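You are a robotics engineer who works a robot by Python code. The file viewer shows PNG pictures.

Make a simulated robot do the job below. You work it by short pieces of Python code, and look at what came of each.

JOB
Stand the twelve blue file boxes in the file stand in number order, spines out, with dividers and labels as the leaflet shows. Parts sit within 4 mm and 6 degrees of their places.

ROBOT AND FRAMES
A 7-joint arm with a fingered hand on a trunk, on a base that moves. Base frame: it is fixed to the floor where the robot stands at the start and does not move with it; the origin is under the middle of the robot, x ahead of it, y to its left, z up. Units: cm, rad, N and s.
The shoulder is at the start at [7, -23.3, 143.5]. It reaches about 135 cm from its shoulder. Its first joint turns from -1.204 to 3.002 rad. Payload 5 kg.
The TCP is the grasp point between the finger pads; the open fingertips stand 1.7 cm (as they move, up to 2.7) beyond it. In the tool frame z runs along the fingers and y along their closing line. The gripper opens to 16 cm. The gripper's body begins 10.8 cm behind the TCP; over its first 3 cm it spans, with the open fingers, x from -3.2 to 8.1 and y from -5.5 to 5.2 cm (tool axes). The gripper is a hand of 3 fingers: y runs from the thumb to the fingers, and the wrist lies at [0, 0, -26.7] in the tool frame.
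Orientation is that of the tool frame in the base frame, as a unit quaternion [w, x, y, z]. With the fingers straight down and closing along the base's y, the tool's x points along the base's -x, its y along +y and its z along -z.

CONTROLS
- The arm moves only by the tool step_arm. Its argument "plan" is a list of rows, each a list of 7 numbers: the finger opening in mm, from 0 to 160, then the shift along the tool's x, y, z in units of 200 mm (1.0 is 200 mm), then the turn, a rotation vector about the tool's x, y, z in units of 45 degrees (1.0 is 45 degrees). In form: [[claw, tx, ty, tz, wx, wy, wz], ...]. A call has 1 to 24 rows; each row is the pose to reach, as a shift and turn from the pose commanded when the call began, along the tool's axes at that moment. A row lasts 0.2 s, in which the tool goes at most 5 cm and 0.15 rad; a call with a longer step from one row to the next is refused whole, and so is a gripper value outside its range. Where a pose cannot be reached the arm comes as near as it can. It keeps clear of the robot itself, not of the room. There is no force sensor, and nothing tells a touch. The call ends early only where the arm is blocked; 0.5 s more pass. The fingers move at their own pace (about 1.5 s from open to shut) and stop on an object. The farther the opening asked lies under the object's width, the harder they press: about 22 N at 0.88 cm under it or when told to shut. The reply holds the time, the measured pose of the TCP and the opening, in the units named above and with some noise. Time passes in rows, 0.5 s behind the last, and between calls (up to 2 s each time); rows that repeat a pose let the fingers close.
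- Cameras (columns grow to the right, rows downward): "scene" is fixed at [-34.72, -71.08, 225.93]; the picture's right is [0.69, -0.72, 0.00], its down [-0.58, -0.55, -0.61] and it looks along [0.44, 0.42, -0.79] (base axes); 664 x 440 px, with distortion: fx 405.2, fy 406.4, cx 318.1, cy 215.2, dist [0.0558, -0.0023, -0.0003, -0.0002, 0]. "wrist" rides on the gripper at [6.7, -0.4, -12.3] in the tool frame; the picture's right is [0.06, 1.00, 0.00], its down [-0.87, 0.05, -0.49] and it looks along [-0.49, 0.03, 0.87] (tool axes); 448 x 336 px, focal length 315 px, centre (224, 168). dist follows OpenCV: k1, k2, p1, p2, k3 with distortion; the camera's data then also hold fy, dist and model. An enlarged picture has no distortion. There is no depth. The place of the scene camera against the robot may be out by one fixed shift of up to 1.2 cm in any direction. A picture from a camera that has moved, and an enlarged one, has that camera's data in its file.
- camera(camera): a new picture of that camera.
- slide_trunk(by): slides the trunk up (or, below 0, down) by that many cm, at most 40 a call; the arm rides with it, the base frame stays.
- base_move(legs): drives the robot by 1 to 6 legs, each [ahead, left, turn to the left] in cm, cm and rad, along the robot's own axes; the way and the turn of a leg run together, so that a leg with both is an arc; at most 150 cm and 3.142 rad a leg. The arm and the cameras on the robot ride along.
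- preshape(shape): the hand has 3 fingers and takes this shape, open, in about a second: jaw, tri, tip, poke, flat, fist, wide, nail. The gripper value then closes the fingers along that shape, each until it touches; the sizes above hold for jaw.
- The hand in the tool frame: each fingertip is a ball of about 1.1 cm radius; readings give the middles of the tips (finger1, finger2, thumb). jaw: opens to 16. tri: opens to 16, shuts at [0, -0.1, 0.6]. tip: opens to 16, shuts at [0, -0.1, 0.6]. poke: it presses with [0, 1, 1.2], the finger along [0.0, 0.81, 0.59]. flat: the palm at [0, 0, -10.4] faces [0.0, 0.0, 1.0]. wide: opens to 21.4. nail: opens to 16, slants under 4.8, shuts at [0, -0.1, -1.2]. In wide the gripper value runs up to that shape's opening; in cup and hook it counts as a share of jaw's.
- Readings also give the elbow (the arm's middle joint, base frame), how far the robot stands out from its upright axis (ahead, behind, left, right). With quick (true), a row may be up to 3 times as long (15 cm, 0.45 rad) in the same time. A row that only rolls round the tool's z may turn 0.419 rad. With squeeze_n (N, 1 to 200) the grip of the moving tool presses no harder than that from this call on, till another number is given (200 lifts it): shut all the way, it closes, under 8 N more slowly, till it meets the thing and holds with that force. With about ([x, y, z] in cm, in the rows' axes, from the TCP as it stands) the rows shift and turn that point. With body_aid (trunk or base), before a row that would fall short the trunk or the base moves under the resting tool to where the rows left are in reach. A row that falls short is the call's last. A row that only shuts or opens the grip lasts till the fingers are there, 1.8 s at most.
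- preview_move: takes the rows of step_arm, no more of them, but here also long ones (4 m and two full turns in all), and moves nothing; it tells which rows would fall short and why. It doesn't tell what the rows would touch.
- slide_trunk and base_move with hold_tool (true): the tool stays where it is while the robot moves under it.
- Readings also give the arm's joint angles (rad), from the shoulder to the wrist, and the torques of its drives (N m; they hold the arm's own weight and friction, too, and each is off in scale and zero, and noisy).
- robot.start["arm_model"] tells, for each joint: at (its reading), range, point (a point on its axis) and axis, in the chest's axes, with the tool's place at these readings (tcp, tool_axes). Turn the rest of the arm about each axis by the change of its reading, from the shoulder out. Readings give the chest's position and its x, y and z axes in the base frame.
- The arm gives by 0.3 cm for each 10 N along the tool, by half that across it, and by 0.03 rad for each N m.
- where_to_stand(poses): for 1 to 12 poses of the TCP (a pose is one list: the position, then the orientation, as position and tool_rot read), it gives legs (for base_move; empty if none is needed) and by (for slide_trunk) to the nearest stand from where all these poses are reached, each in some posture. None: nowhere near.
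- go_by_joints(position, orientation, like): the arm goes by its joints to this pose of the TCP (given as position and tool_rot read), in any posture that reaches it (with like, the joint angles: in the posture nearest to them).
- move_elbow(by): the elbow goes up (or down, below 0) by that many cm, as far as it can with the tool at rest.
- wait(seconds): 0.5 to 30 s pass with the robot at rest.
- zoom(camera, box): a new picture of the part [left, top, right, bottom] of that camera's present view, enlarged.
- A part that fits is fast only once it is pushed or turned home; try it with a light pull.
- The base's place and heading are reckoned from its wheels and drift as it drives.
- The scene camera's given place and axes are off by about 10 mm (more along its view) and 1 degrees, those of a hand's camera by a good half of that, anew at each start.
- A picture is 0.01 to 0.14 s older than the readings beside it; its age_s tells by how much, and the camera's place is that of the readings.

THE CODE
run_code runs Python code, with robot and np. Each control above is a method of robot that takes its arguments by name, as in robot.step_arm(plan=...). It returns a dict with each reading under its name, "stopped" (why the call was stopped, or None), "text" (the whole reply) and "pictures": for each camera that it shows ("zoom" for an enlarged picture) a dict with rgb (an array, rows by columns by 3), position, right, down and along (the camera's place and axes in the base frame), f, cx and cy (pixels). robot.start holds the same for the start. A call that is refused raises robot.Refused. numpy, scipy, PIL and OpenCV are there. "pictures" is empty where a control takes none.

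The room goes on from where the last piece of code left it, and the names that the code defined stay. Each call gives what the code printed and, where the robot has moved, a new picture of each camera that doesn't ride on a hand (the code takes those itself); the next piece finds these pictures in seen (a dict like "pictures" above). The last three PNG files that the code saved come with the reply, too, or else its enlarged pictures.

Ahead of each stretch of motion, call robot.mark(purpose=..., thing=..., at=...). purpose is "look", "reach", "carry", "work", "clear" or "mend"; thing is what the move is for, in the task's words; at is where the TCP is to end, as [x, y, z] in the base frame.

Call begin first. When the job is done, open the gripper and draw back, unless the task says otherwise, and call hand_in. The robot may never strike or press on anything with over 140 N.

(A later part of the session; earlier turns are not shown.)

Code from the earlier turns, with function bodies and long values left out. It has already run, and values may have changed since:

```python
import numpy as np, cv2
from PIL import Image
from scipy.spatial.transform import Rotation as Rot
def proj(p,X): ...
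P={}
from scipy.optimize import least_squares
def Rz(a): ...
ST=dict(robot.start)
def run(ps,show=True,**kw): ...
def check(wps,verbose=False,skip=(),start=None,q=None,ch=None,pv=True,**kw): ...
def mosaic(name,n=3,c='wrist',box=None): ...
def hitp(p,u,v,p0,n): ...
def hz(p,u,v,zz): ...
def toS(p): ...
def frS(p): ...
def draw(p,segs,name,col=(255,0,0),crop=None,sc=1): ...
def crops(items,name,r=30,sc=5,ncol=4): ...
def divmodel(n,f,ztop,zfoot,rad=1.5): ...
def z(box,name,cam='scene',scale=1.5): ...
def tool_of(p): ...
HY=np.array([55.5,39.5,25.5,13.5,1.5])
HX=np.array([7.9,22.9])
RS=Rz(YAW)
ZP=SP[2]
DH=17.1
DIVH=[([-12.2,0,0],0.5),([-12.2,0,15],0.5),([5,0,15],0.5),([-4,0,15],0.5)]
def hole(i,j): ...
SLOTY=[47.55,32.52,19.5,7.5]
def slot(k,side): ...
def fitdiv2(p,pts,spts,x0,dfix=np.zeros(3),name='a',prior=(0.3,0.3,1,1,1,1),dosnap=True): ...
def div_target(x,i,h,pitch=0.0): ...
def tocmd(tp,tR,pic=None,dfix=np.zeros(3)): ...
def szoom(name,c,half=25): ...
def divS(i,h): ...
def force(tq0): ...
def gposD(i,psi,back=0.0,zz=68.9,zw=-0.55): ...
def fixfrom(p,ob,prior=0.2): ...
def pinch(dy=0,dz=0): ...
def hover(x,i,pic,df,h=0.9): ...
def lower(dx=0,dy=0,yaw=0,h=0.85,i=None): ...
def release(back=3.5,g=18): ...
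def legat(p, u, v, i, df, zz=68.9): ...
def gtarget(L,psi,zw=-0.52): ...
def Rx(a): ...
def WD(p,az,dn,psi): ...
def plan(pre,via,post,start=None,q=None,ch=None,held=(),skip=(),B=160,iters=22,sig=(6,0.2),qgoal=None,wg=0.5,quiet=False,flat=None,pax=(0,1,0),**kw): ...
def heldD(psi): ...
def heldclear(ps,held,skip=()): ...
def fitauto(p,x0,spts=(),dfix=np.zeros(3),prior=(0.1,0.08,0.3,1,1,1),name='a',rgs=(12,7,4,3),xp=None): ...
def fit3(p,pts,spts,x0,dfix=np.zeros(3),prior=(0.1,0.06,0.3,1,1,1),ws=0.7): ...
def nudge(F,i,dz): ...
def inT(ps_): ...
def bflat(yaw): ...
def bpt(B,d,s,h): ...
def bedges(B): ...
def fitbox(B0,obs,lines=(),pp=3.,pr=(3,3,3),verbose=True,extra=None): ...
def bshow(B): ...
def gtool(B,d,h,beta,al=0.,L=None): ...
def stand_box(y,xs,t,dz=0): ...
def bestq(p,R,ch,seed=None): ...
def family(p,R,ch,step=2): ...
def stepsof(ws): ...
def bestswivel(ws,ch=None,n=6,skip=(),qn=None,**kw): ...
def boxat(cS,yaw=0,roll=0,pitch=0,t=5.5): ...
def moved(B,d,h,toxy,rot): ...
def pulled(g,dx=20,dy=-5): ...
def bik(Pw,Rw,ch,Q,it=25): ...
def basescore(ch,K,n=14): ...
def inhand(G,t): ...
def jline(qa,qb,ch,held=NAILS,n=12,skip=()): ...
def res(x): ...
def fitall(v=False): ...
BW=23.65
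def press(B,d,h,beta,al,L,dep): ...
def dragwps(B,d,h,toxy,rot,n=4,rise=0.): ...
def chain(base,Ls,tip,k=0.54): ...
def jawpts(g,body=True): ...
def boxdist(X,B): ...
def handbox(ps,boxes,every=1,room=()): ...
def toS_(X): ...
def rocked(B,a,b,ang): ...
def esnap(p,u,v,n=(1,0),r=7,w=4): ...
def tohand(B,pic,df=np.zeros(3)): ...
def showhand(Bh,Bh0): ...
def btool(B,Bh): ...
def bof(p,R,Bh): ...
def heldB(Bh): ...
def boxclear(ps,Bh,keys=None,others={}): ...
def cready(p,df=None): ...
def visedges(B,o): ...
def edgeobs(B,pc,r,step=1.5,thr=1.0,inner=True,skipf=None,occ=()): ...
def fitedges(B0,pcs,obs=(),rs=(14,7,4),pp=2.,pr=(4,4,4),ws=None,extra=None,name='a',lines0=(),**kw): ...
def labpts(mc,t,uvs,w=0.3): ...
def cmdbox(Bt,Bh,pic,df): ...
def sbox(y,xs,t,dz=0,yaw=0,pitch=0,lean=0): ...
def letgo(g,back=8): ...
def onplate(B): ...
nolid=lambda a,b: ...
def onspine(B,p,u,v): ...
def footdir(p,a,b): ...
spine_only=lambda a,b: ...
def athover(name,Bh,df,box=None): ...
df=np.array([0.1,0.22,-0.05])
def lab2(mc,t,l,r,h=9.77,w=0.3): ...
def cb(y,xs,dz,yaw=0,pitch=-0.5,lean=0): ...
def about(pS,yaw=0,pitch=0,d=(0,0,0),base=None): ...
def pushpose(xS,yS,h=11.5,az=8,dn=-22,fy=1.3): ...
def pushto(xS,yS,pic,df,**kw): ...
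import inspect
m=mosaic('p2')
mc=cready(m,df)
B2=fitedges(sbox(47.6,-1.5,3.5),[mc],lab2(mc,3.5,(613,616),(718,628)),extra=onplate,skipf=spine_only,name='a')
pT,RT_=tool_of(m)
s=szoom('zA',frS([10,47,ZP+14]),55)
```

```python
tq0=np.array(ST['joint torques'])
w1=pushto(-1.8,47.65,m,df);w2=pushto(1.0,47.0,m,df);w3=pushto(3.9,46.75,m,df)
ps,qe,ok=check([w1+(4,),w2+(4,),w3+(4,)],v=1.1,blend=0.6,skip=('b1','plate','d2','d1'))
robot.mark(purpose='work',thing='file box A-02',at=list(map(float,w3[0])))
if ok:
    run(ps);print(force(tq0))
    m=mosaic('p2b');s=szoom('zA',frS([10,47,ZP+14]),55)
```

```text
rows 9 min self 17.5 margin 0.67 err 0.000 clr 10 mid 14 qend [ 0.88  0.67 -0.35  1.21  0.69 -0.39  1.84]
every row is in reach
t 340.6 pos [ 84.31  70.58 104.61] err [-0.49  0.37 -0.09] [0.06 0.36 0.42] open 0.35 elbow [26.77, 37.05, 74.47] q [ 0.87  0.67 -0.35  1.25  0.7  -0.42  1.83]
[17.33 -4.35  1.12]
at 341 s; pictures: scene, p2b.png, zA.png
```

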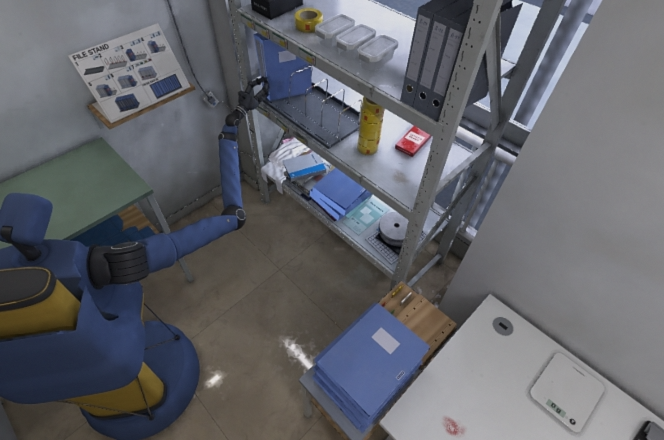

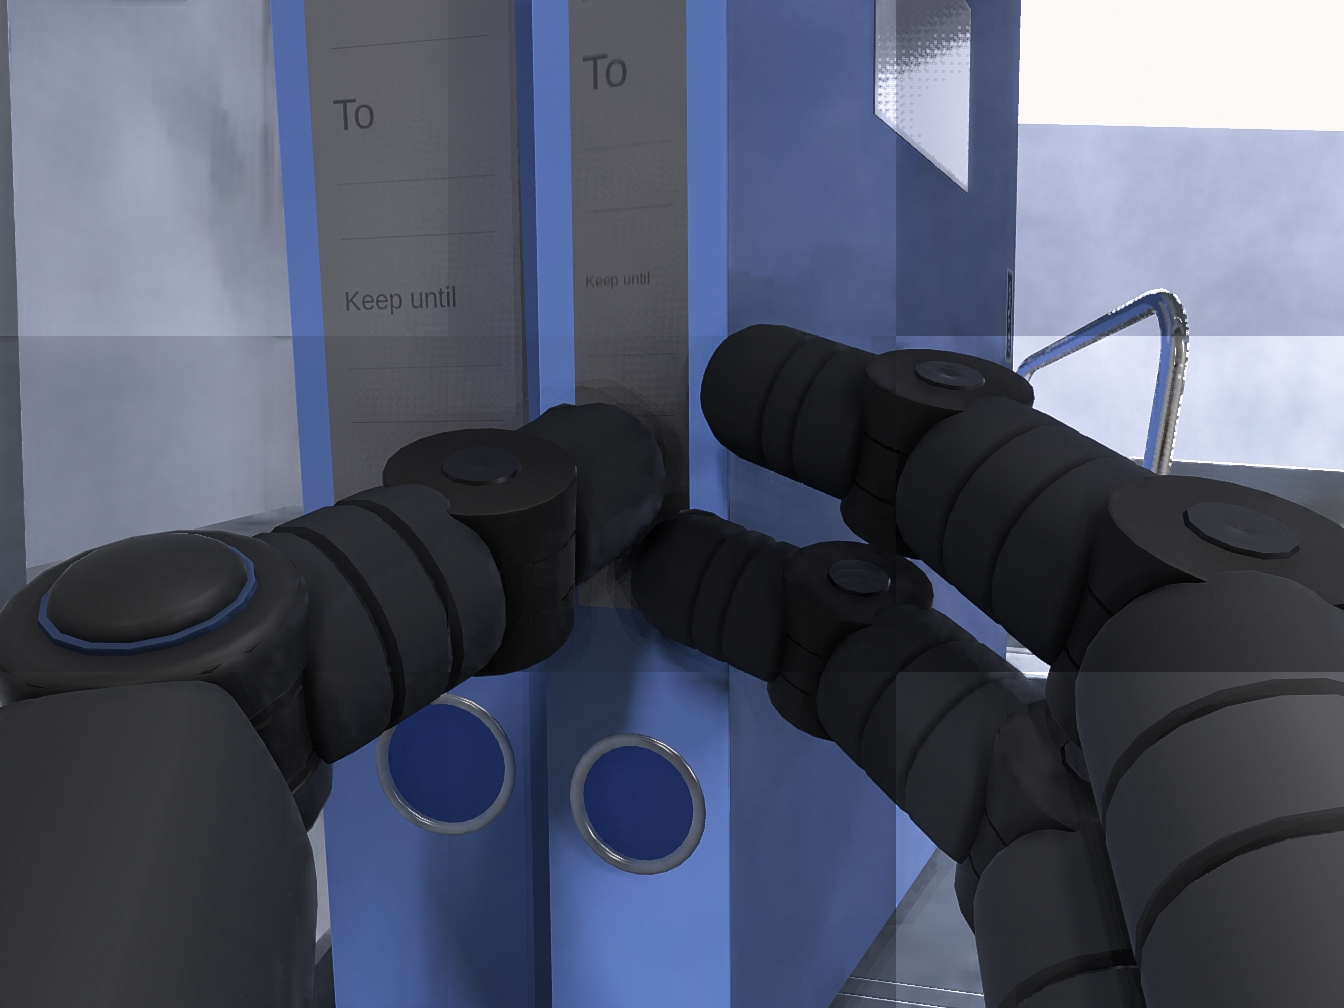

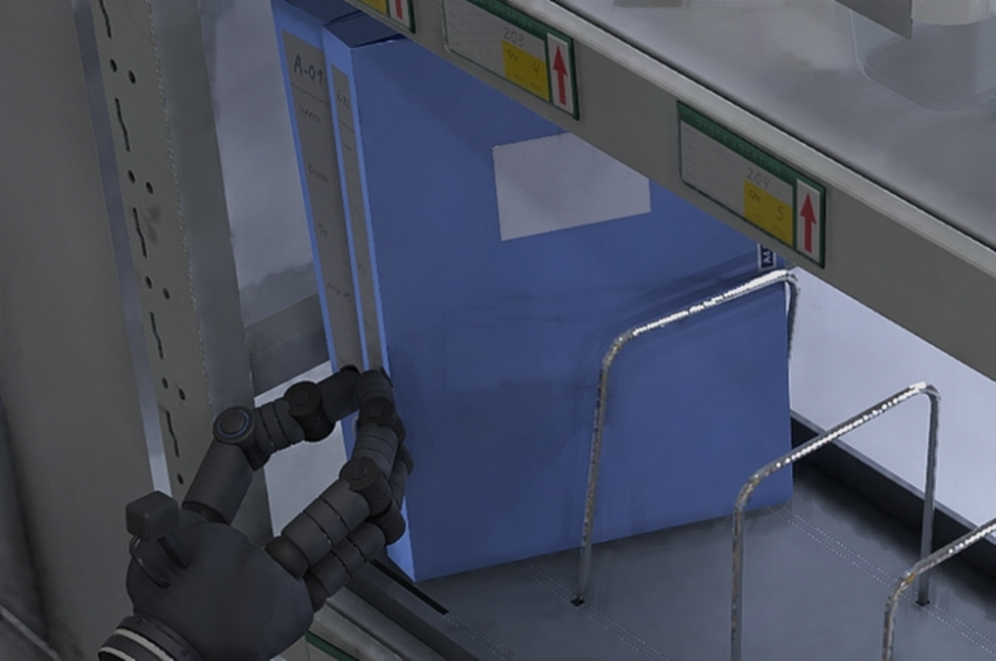

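```python
P['s_p2b']=s
for u,v in[(792,503),(577,602),(922,602),(414,580),(447,611)]:print(toS(hz(s,u,v,ZP)))
s2=szoom('zB',frS([20,39,ZP+8]),20);s3=szoom('zC',frS([10,15,ZP+2]),45)
pT,RT_=tool_of(m);print('tips S',toS_(pT+df+np.array(ST['fingertips'])@RT_.T),ST['fingertips'])
```

```text
[24.33 37.94 91.97]
[ 8.39 39.54 91.97]
[23.15 25.43 91.97]
[ 2.79 47.87 91.97]
[ 2.27 44.19 91.97]
tips S [[  1.2   47.16 106.07]
 [  1.81  48.18 103.08]
 [  1.31  49.79 104.65]] [[1.52, 1.19, 0.57], [-1.54, 0.28, 0.16], [0.01, -1.39, 0.5]]
at 341 s; pictures: zB.png, zC.png
```

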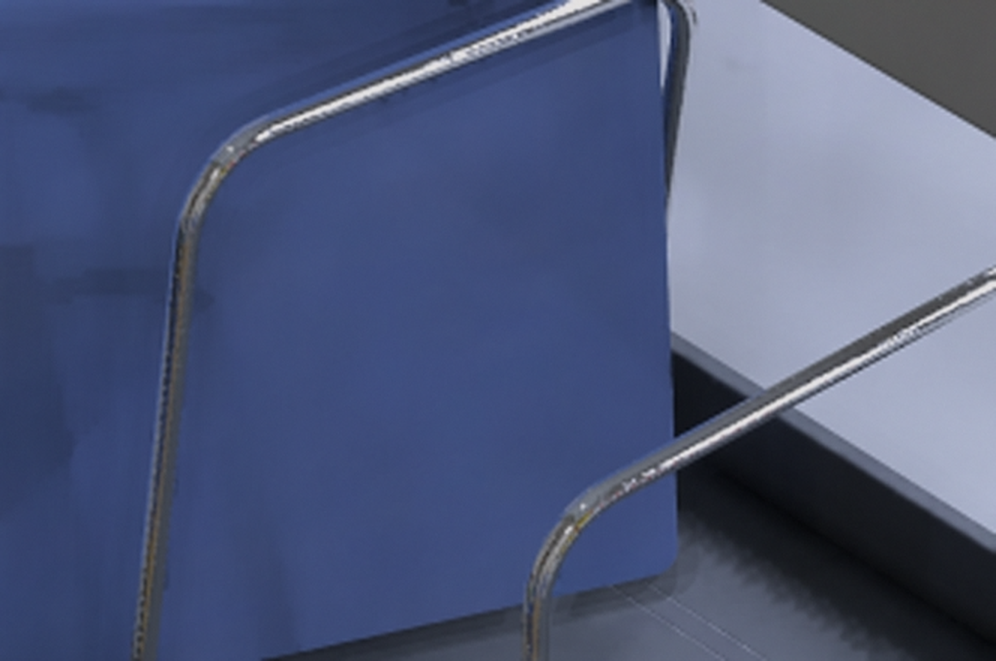

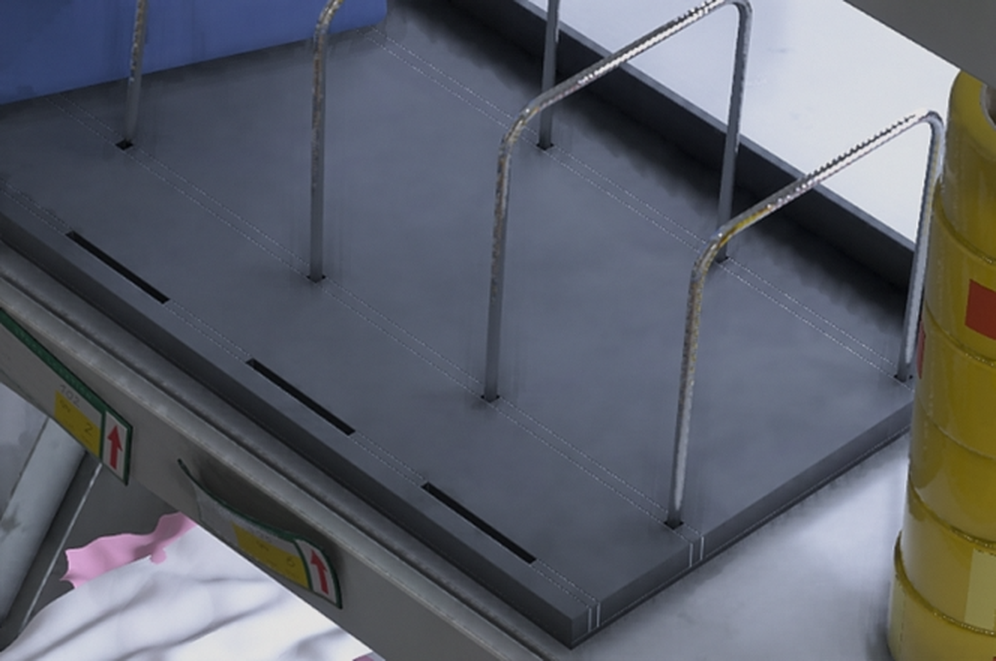

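```python
s0=P['s_p2'];m0=P['p2']
# cover geometry from the earlier pictures
h0=hz(s0,366,620,ZP);h1=hz(s0,725,510,ZP);e=(h1-h0);Lc=np.linalg.norm(e);e/=Lc;n=np.cross(e,[0,0,1.]);print('cover len',Lc)
cc=lambda X:np.array([(X-h0)@e,X[2]-ZP])
labs=[cc(hitp(s0,u,v,h0,n)) for u,v in[(443,194),(588,155),(594,244),(451,285)]];print(np.array(labs))
print(cc(hitp(s0,308,110,h0,n)),[cc(hitp(s0,u,v,h0,n)) for u,v in[(694,236),(710,233)]])
crops([(s,493,147),(s,650,212),(s,501,240),(s,414,580),(s,792,503),(s,353,48),(s,322,27),(s,272,2),(m,875,112),(m,968,191),(m,1008,272),(s,775,268)],'a')
Image.fromarray(np.hstack([P['s_p2']['rgb'][230:640,520:860],s['rgb'][230:640,520:860]])).resize((1360,820),Image.LANCZOS).save('b.png')
```

```text
cover len 23.568107885697184
[[ 7.31 25.17]
 [15.95 25.14]
 [15.99 19.79]
 [ 7.28 19.73]]
[ 0.27 31.81] [array([22.17, 18.57]), array([23.17, 18.47])]
at 341 s; pictures: a.png, b.png
```

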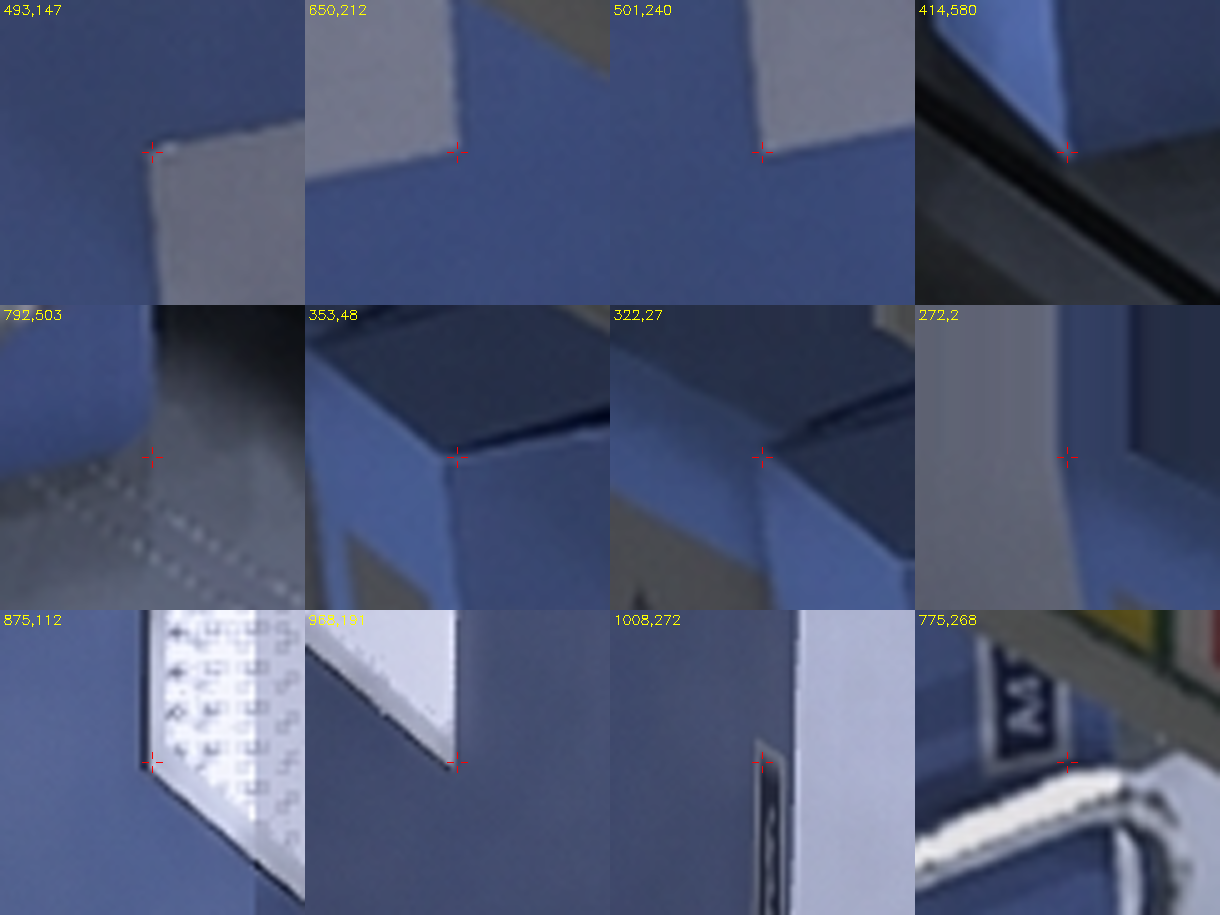

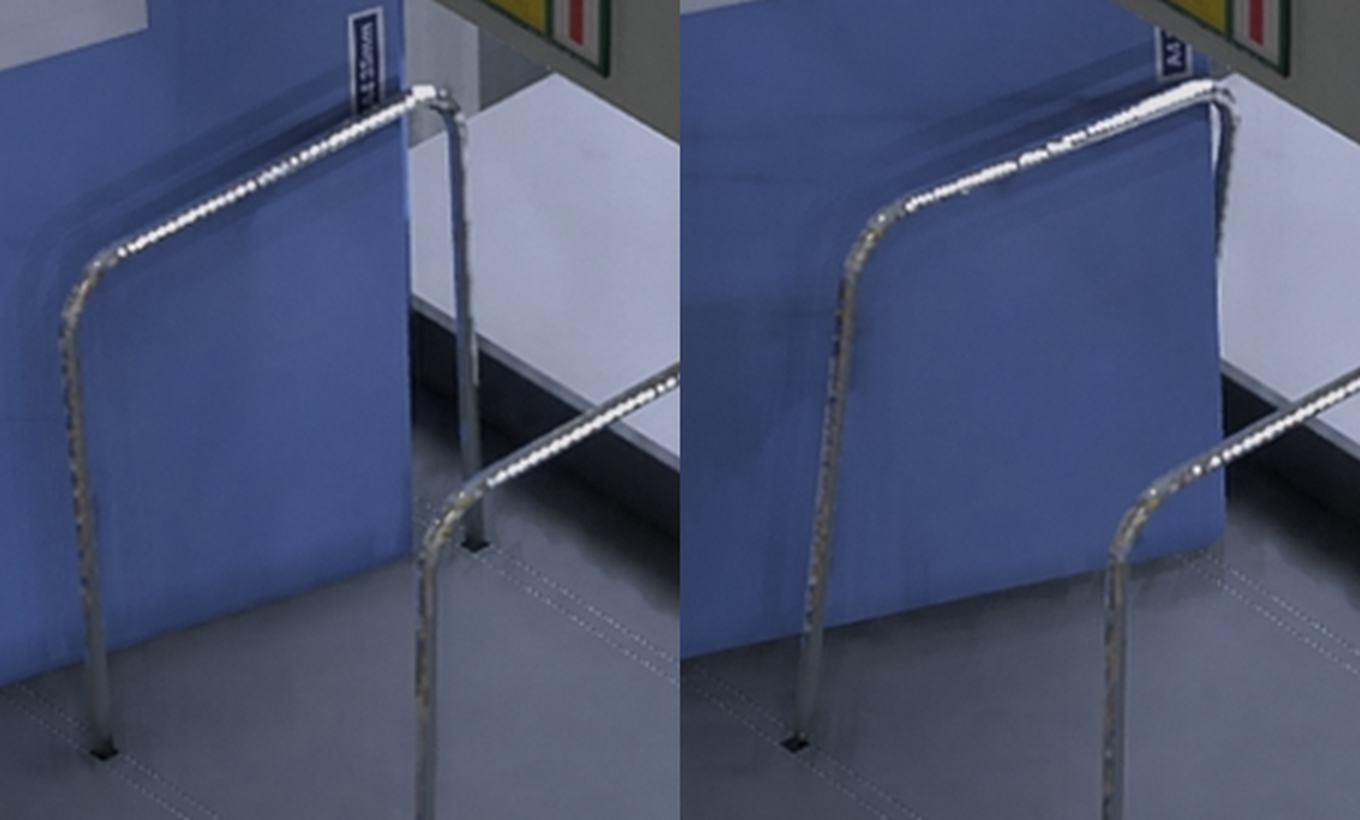

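```python
mc=cready(m,df);sc=cready(s)
Cv0=(frS([2.8,46.8,ZP]),RS@Rz(np.radians(-22)),0.)
ob=[(sc,(7.3,0,25.15),492.5,146.5),(sc,(15.97,0,19.76),650,211.5),(sc,(7.3,0,19.76),501,240),(sc,(0,0,0),414,580),(sc,(0.1,0,31.9),351,48),(sc,(23.57,0,0),792,499,0.5),(mc,(7.3,0,19.76),874,113,0.5),(mc,(15.97,0,19.76),967.5,192,0.5)]
ln=[(mc,(0,0,0),(0,0,32),727,100,0.5),(mc,(0,0,0),(0,0,32),730,900,0.5),(mc,(23.57,0,0),(23.57,0,32),1020,50,0.5),(mc,(0,0,0),(23.57,0,0),832,1003,0.5),(mc,(0,0,0),(23.57,0,0),932,855,0.5)]
Cv=fitbox(Cv0,ob,ln,pr=(10,10,10))
print([toS(bpt(Cv,d,0,h)) for d in(0,23.57) for h in(0,7,16)])
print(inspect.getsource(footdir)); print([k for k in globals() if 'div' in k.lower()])
B1=fitedges(sbox(52.4,4.5,5.5),[mc],[],rs=(30,14,6),skipf=spine_only,name='a')
print('spines',onspine(sbox(52.4,4.5,5.5),mc,445,763),onspine(sbox(48.4,2.9,3.5),mc,638,803))
```

```text
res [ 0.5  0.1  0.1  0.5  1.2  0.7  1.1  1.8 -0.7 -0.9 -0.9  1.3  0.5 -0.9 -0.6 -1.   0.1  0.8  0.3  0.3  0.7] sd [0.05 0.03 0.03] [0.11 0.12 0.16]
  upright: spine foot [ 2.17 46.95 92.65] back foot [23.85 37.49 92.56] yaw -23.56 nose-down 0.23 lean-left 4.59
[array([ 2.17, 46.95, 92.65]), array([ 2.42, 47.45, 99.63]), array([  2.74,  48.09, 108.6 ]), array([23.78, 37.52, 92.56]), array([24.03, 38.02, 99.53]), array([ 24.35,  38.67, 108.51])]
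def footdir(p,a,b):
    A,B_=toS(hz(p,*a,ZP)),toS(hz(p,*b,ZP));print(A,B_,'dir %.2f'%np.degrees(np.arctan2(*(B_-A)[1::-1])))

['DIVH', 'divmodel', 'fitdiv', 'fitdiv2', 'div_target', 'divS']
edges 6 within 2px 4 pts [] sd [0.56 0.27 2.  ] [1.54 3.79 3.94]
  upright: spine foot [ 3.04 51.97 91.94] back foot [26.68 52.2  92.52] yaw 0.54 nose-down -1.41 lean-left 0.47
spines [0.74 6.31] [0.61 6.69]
at 341 s; pictures: a.png
```

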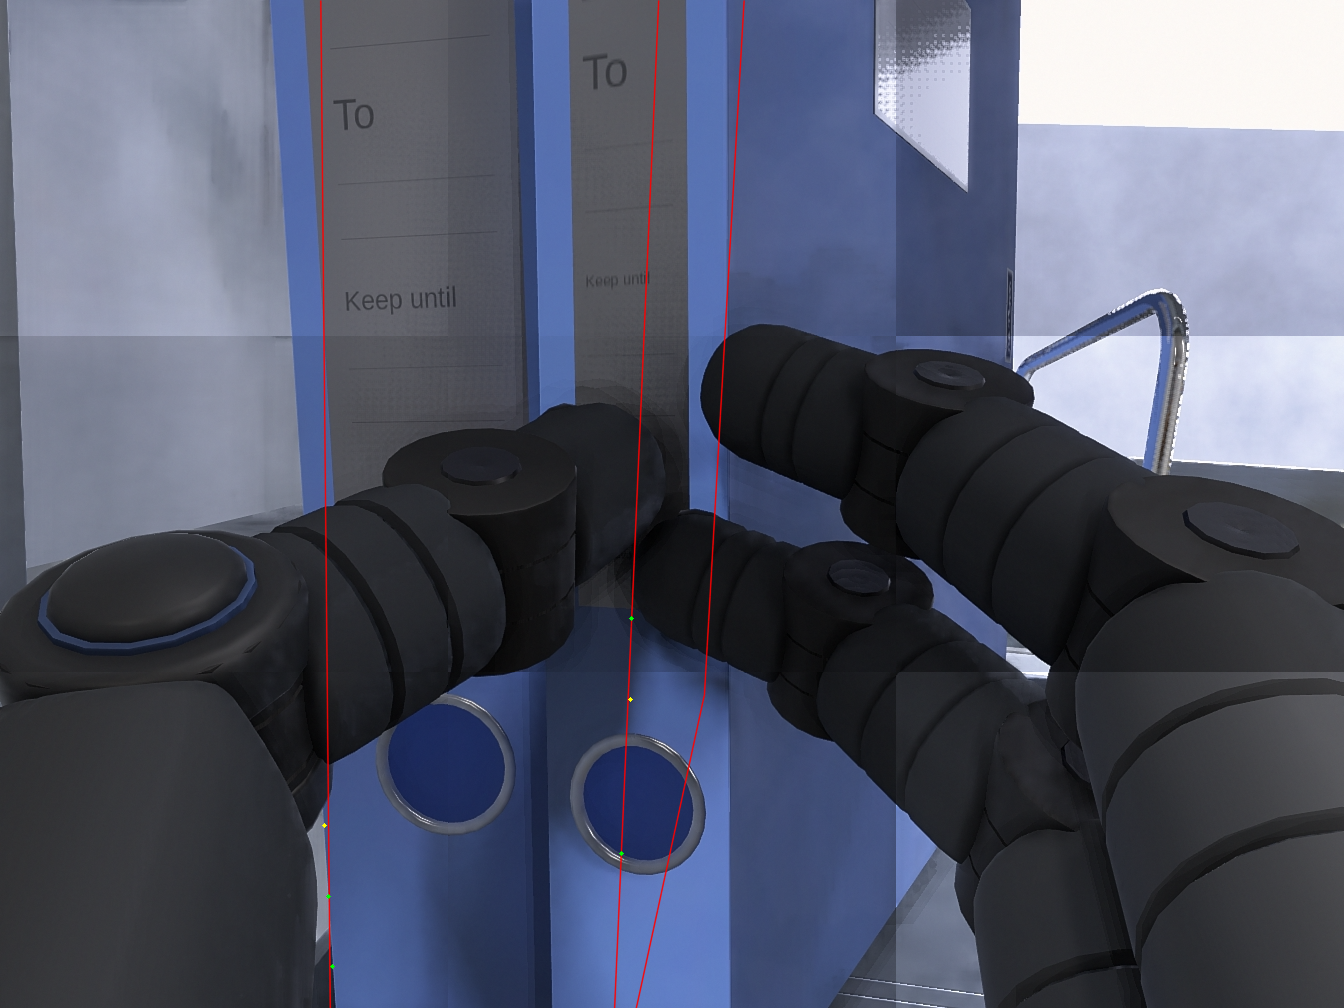

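```python
print(DIVH)
s4=szoom('zB',frS([9,39,ZP+1]),7)
w=z([330,80,448,170],'zC',cam='wrist')
```

```text
[([-12.2, 0, 0], 0.5), ([-12.2, 0, 15], 0.5), ([5, 0, 15], 0.5), ([-4, 0, 15], 0.5)]
at 341 s; pictures: zB.png, zC.png
```

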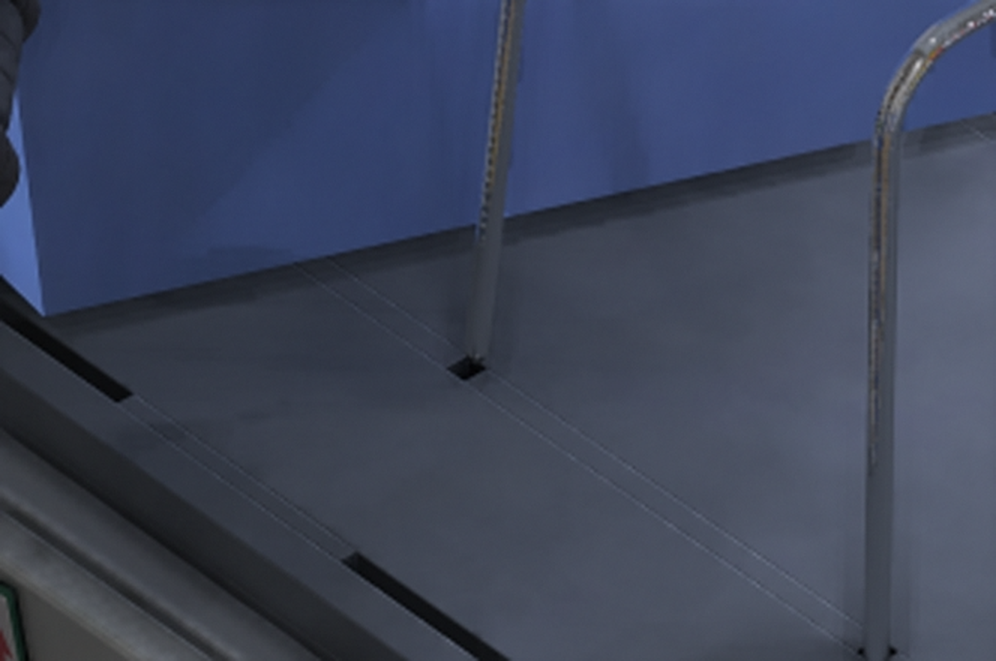

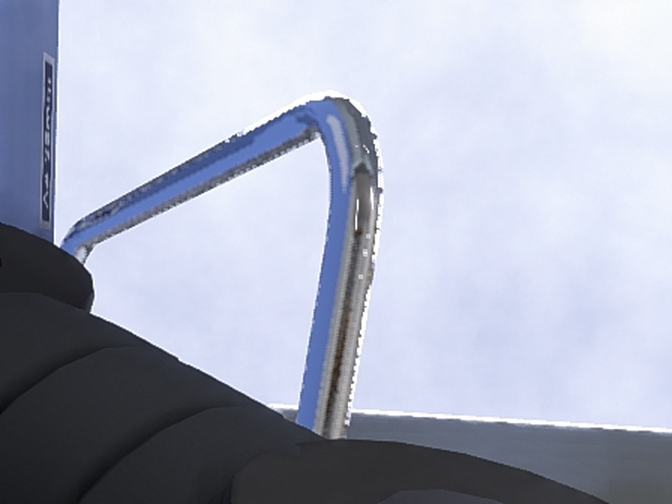

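```python
print(DH)
WIRE=divmodel([0,0],[15,0],DH-0.0,0,2.1)
def dens(X,n=400):
    s_=np.r_[0,np.cumsum(np.linalg.norm(np.diff(X,axis=0),axis=1))];u=np.linspace(0,s_[-1],n);return np.stack([np.interp(u,s_,X[:,j]) for j in range(3)],1)
WD=dens(WIRE,1500)
def wpose(x):return frS(x[:3])+WD@(RS@Rot.from_rotvec(np.radians(x[3:])).as_matrix()).T
def fitwire(pts,x0,tipobs=(),prior=(5,5,5,20,20,20)):
    def res(x):
        X=wpose(x);r=[]
        for pc,u,v,w_ in pts:
            uv=proj(pc,X);i=np.clip(np.argmin(((uv-[u,v])**2).sum(1)),1,len(uv)-2);t=uv[i+1]-uv[i-1];t/=np.linalg.norm(t);r.append(w_*(t[0]*(v-uv[i,1])-t[1]*(u-uv[i,0])))
        for pc,i,u,v,w_ in tipobs:r+=list((proj(pc,X[i])[0]-[u,v])*w_)
        return np.r_[r,(x-x0)/prior]
    o=least_squares(res,np.array(x0,float),diff_step=1e-3);X=wpose(o.x);print(o.x.round(2),o.fun[:-6].round(1));print('tips',toS(X[0]),toS(X[-1]),'top',toS(X[int(1500*0.37)]),toS(X[int(1500*0.63)]));return o.x
s4c=cready(s4);wc=cready(w,df)
pts=[(sc,520+x_/2,230+y_/2,1) for x_,y_ in[(814-680,640),(838-680,400),(852-680,270),(872-680,228),(910-680,206),(1050-680,152),(1200-680,93),(1232-680,110),(1226-680,200)]]+[(s4c,512,10,0.3),(s4c,488,250,0.3)]+[(wc,u,v,0.4) for u,v in[(327,400),(345,260),(352,160),(250,148),(150,203),(100,226)]]
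xw=fitwire(pts,np.array([8.7,39.5,ZP,8,8,0.]),[(s4c,0,478,352,0.3)])
draw(s,[wpose(xw)],'a')
```

```text
17.1
[ 8.66 39.48 92.03  5.    6.43 -0.37] [ 0.7  0.6 -0.3 -2.1  1.   1.  -0.3  0.7  1.   0.2  0.3  1.6 -1.1 -0.3  0.6 -1.3 -0.7 -0.7  3.1]
tips [ 8.66 39.48 92.03] [23.56 39.45 90.35] top [ 11.91  37.99 108.66] [ 24.12  37.98 107.27]
at 341 s; pictures: a.png
```

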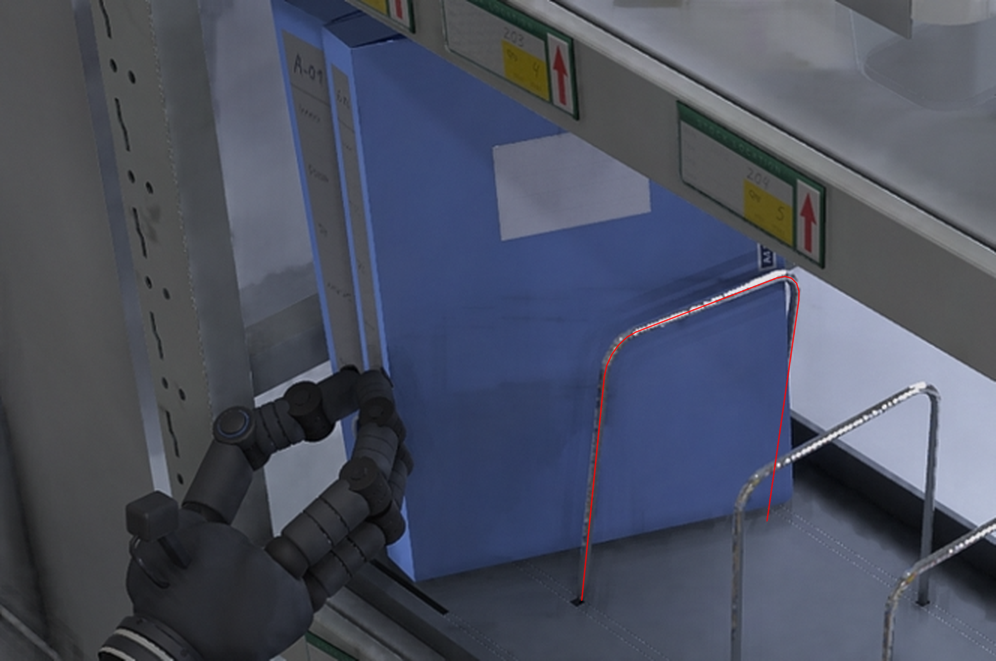

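```python
ps,qe,ok=check([about([0,0,0],d=(-1.5,0.35,0))+(4,),about([0,0,0],d=(-5.0,0.6,0))+(4,)],v=0.6,blend=0.4,skip=('b1','plate','d2','d1'))
robot.mark(purpose='mend',thing='file box A-02 caught on the divider',at=list(map(float,ps[-1][0])))
if ok:
    run(ps);print(force(tq0))
    m=mosaic('p2c');s=szoom('zA',frS([10,47,ZP+14]),55);P['s_p2c']=s;s4=szoom('zB',frS([14,39,ZP+3]),16)
```

```text
rows 11 min self 17.6 margin 0.70 err 0.000 clr 10 mid 14 qend [ 0.82  0.67 -0.36  1.34  0.77 -0.46  1.78]
every row is in reach
t 343.5 pos [ 79.93  71.19 104.67] err [ 0.06 -0.05 -0.03] [-0.12  0.2   0.14] open 0.35 elbow [25.86, 35.94, 73.0] q [ 0.83  0.67 -0.37  1.36  0.78 -0.48  1.76]
[1.17 0.52 0.57]
at 344 s; pictures: scene, p2c.png, zA.png, zB.png
```

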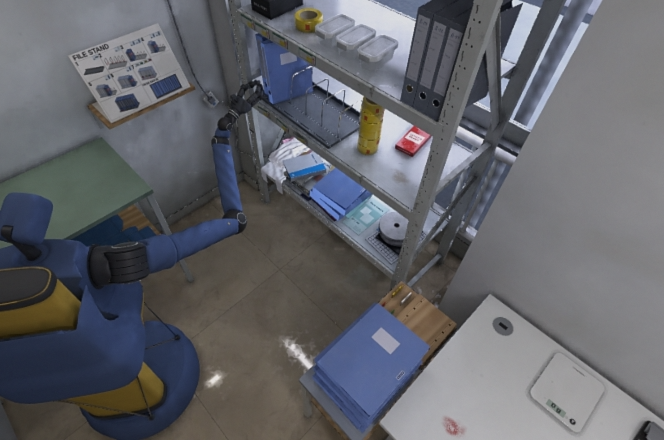

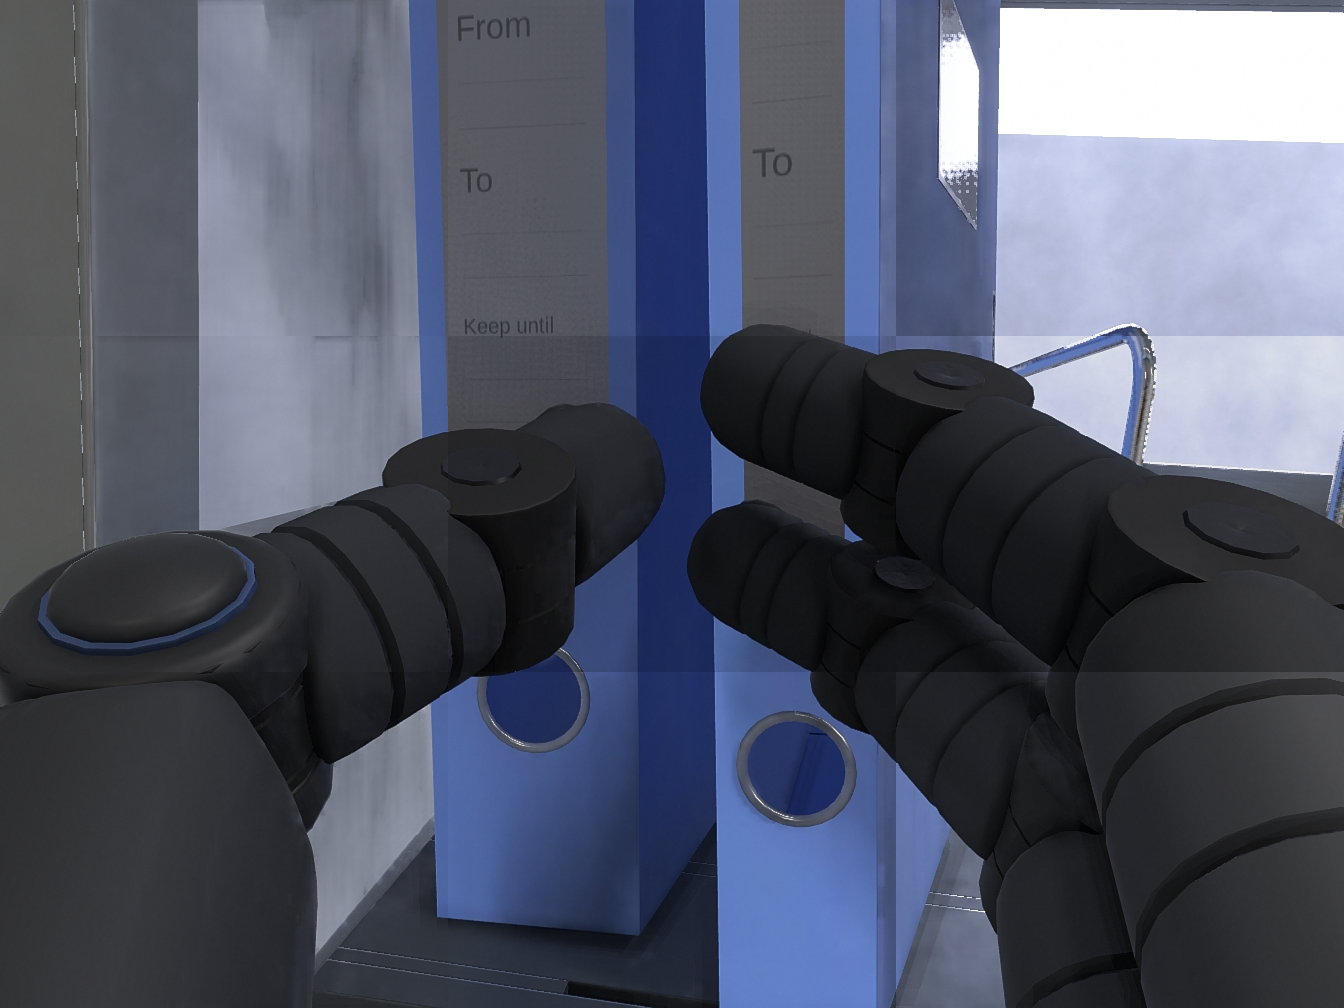

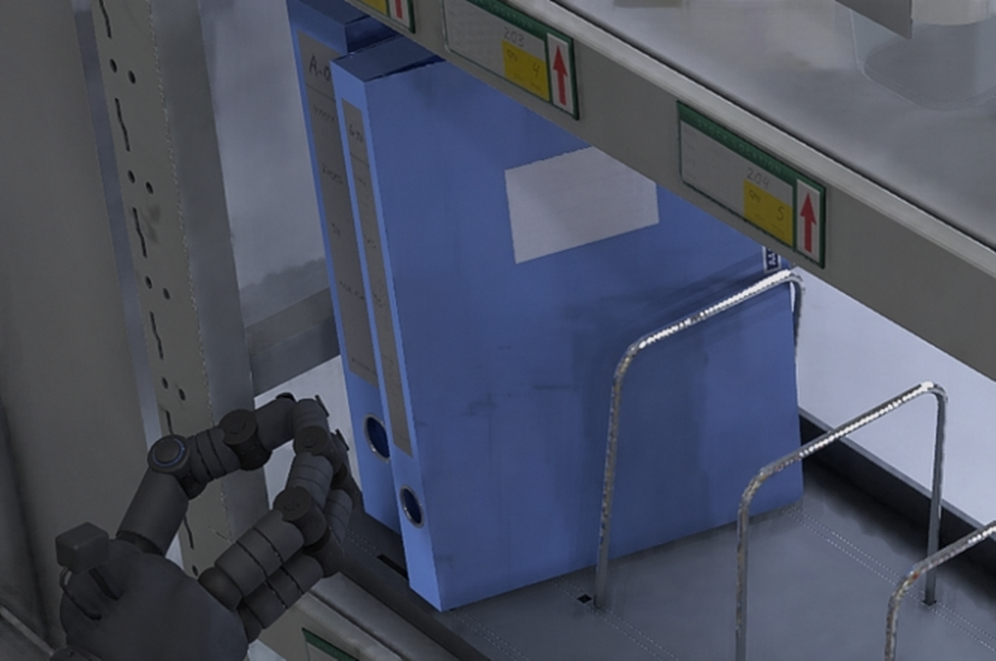

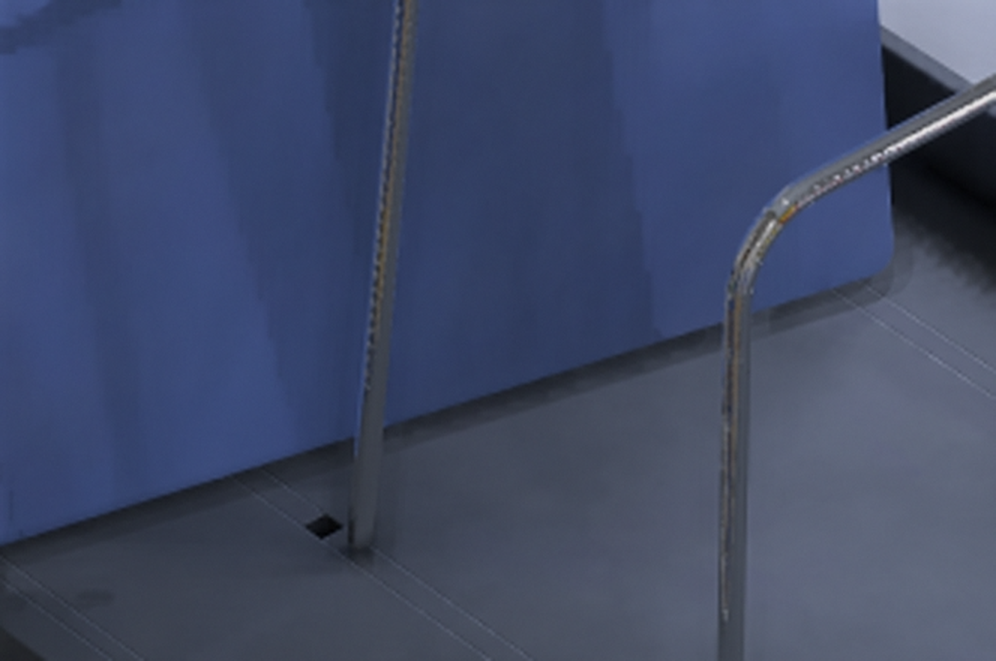

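```python
s5=szoom('zC',frS([10,15,ZP+2]),45)
mc=cready(m,df);sc=cready(s);s4c=cready(s4)
print('front hole 2',toS(hz(s4,324,526,ZP)),'tip',toS(hz(s4,360,548,ZP)),'back hole 3',toS(hz(s,930,602,ZP)))
print('wrist: box1 foot',toS(hz(m,437,917,ZP)+df),toS(hz(m,639,935,ZP)+df),'slot end',toS(hz(m,567,988,ZP)+df))
print('scene: box2 foot',toS(hz(s,443,611,ZP)),toS(hz(s,411,587,ZP)),'slot end',toS(hz(s,381,557,ZP)))
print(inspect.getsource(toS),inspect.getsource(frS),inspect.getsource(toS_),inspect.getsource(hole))
```

```text
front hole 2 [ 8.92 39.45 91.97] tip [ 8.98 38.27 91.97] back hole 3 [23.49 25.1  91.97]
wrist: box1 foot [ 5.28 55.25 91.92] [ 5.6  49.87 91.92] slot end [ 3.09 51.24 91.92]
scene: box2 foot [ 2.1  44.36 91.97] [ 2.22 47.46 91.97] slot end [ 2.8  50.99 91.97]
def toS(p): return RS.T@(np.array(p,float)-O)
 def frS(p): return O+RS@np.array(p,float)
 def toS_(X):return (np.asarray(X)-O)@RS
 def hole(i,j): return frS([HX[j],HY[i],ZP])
at 344 s; pictures: zC.png
```

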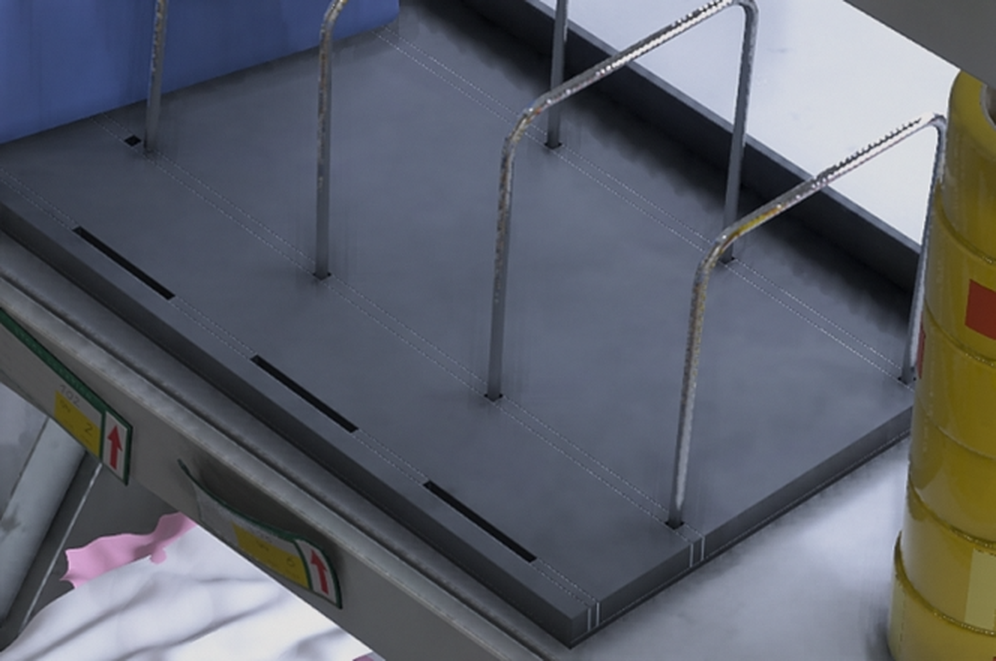

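```python
def fitplate(obs,x0=(0,0,0)):
    A=np.array([o[0] for o in obs],float);Bm=np.array([o[1][:2] for o in obs])
    f=lambda x:((A@Rz(np.radians(x[2]))[:2,:2].T+x[:2])-Bm).ravel()
    o=least_squares(f,np.array(x0,float));print('plate',o.x.round(2),o.fun.round(2));return o.x
obs=[((HX[j],HY[i]),toS(hz(s5,u,v,ZP))) for i,j,u,v in[(1,0,133,141),(2,0,322,275),(3,0,494,397),(4,0,675,523),(2,1,555,147),(3,1,728,261),(4,1,906,380)]]
PL=fitplate(obs)
def pl(p):return Rz(np.radians(PL[2]))@np.array(p,float)+[PL[0],PL[1],0]
def toP(X):return Rz(np.radians(-PL[2]))@(toS(X)-[PL[0],PL[1],0])
print('slot end nominal',pl([1.5,SLOTY[0]+3.575,ZP]),'home spine',pl([3.85,52.2,ZP]))
Cv0=(frS([2.,44,ZP]),RS@Rz(np.radians(-16)),0.)
ob=[(sc,(7.3,0,25.15),505,169),(sc,(15.97,0,19.76),658,222),(sc,(7.3,0,19.76),515,263),(sc,(0,0,0),443,611),(sc,(0.1,0,31.9),364,82),(sc,(23.57,0,0),803,497,0.5),(mc,(7.3,0,19.76),939,177,0.5),(mc,(15.97,0,19.76),977,229,0.5)]
ln=[(mc,(0,0,0),(0,0,32),880,100,0.5),(mc,(0,0,0),(0,0,32),877,900,0.5),(mc,(23.57,0,0),(23.57,0,32),1000,50,0.5),(mc,(0,0,0),(23.57,0,0),893,1003,0.5),(mc,(0,0,0),(23.57,0,0),944,845,0.5)]
Cv=fitbox(Cv0,ob,ln,pr=(10,10,10));print([toS(bpt(Cv,d,0,h)) for d in(0,23.57) for h in(0,7,16)])
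B1=fitbox(sbox(52.6,5.3,5.5),[(mc,(0,1,0),437,917),(mc,(0,-1,0),639,935),(mc,(0,0,6.22),533,698),(sc,(0,0,6.22),376,437)],[(mc,(0,1,0),(0,1,32),410,5),(mc,(0,1,0),(0,1,32),424,430),(mc,(0,-1,0),(0,-1,32),634,5),(mc,(0,-1,0),(0,-1,32),637,700),(sc,(0,1,0),(0,1,32),291,25),(sc,(0,1,0),(0,1,32),345,390)],pr=(6,6,6))
B2=fitbox(sbox(45.6,2.1,3.5),[(sc,(0,1,0),411,587),(sc,(0,-1,0),443,611),(sc,(0,1,32),330,62),(sc,(0,-1,32),364,82),(mc,(0,0,6.22),797,768)],[(mc,(0,1,0),(0,1,32),704,5),(mc,(0,1,0),(0,1,32),719,1000),(mc,(0,-1,0),(0,-1,32),880,100),(mc,(0,-1,0),(0,-1,32),877,900),(sc,(0,1,32),(BW,1,32),390,39)],pr=(6,6,10))
pts=[(sc,u,v,1) for u,v in[(603,560),(612,440),(618,380),(632,350),(690,321),(750,292),(785,274),(800,290),(797,330)]]+[(s4c,405,10,0.4),(s4c,372,400,0.4)]+[(mc,u,v,0.7) for u,v in[(1135,450),(1144,380),(1145,350),(1090,347),(1030,367)]]
xw=fitwire(pts,np.array([9,38.3,ZP,5,6,0.]),[(s4c,0,360,548,0.4)])
draw(s,[wpose(xw)]+bedges(B2),'a')
```

```text
plate [-0.07  0.14 -1.57] [-0.01 -0.01 -0.02 -0.02 -0.02  0.02 -0.14 -0.09  0.09  0.12  0.03  0.1   0.06 -0.11]
slot end nominal [ 2.83 51.21 91.97] home spine [ 5.21 52.22 91.97]
res [-0.6  0.3  0.5 -0.3  1.3 -0.5 -0.3 -0.3 -1.6 -0.7 -0.2  0.7 -0.1  1.1 -0.5  0.1 -1.2 -0.1 -0.3  0.4  0.1] sd [0.05 0.03 0.03] [0.11 0.12 0.17]
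  upright: spine foot [ 1.91 44.13 92.23] back foot [24.47 37.04 92.72] yaw -17.43 nose-down -1.17 lean-left 4.49
[array([ 1.91, 44.13, 92.23]), array([ 1.93, 44.69, 99.21]), array([  1.97,  45.42, 108.18]), array([24.39, 37.07, 92.71]), array([24.42, 37.63, 99.69]), array([ 24.45,  38.36, 108.66])]
res [-0.8 -0.1  0.6  3.2 -1.2 -2.8  3.6 -1.   1.6  2.7 -2.  -1.6  0.4 -3.3] sd [0.06 0.02 0.03] [0.09 0.19 0.53]
  upright: spine foot [ 5.05 52.51 92.13] back foot [28.65 50.97 92.2 ] yaw -3.74 nose-down -0.17 lean-left 3.50
res [ 2.3 -0.7  1.2  0.4 -0.6 -4.3 -0.8 -1.6 -2.   3.4 -0.8  0.4 -2.  -0.3  2.7] sd [0.05 0.02 0.02] [0.06 0.12 0.87]
  upright: spine foot [ 2.23 45.84 92.01] back foot [25.67 42.72 92.1 ] yaw -7.57 nose-down -0.24 lean-left 4.66
[ 9.1  38.47 91.77  5.06  4.86  2.96] [ 0.6 -0.3  0.  -1.3  1.6  1.2 -0.9  1.1 -0.   0.4  0.1  0.1 -1.5  1.4 -0.  -0.6 -0.3  0.7]
tips [ 9.1  38.47 91.77] [24.03 39.29 90.54] top [ 11.94  37.09 108.49] [ 24.16  37.77 107.46]
at 344 s; pictures: a.png
```

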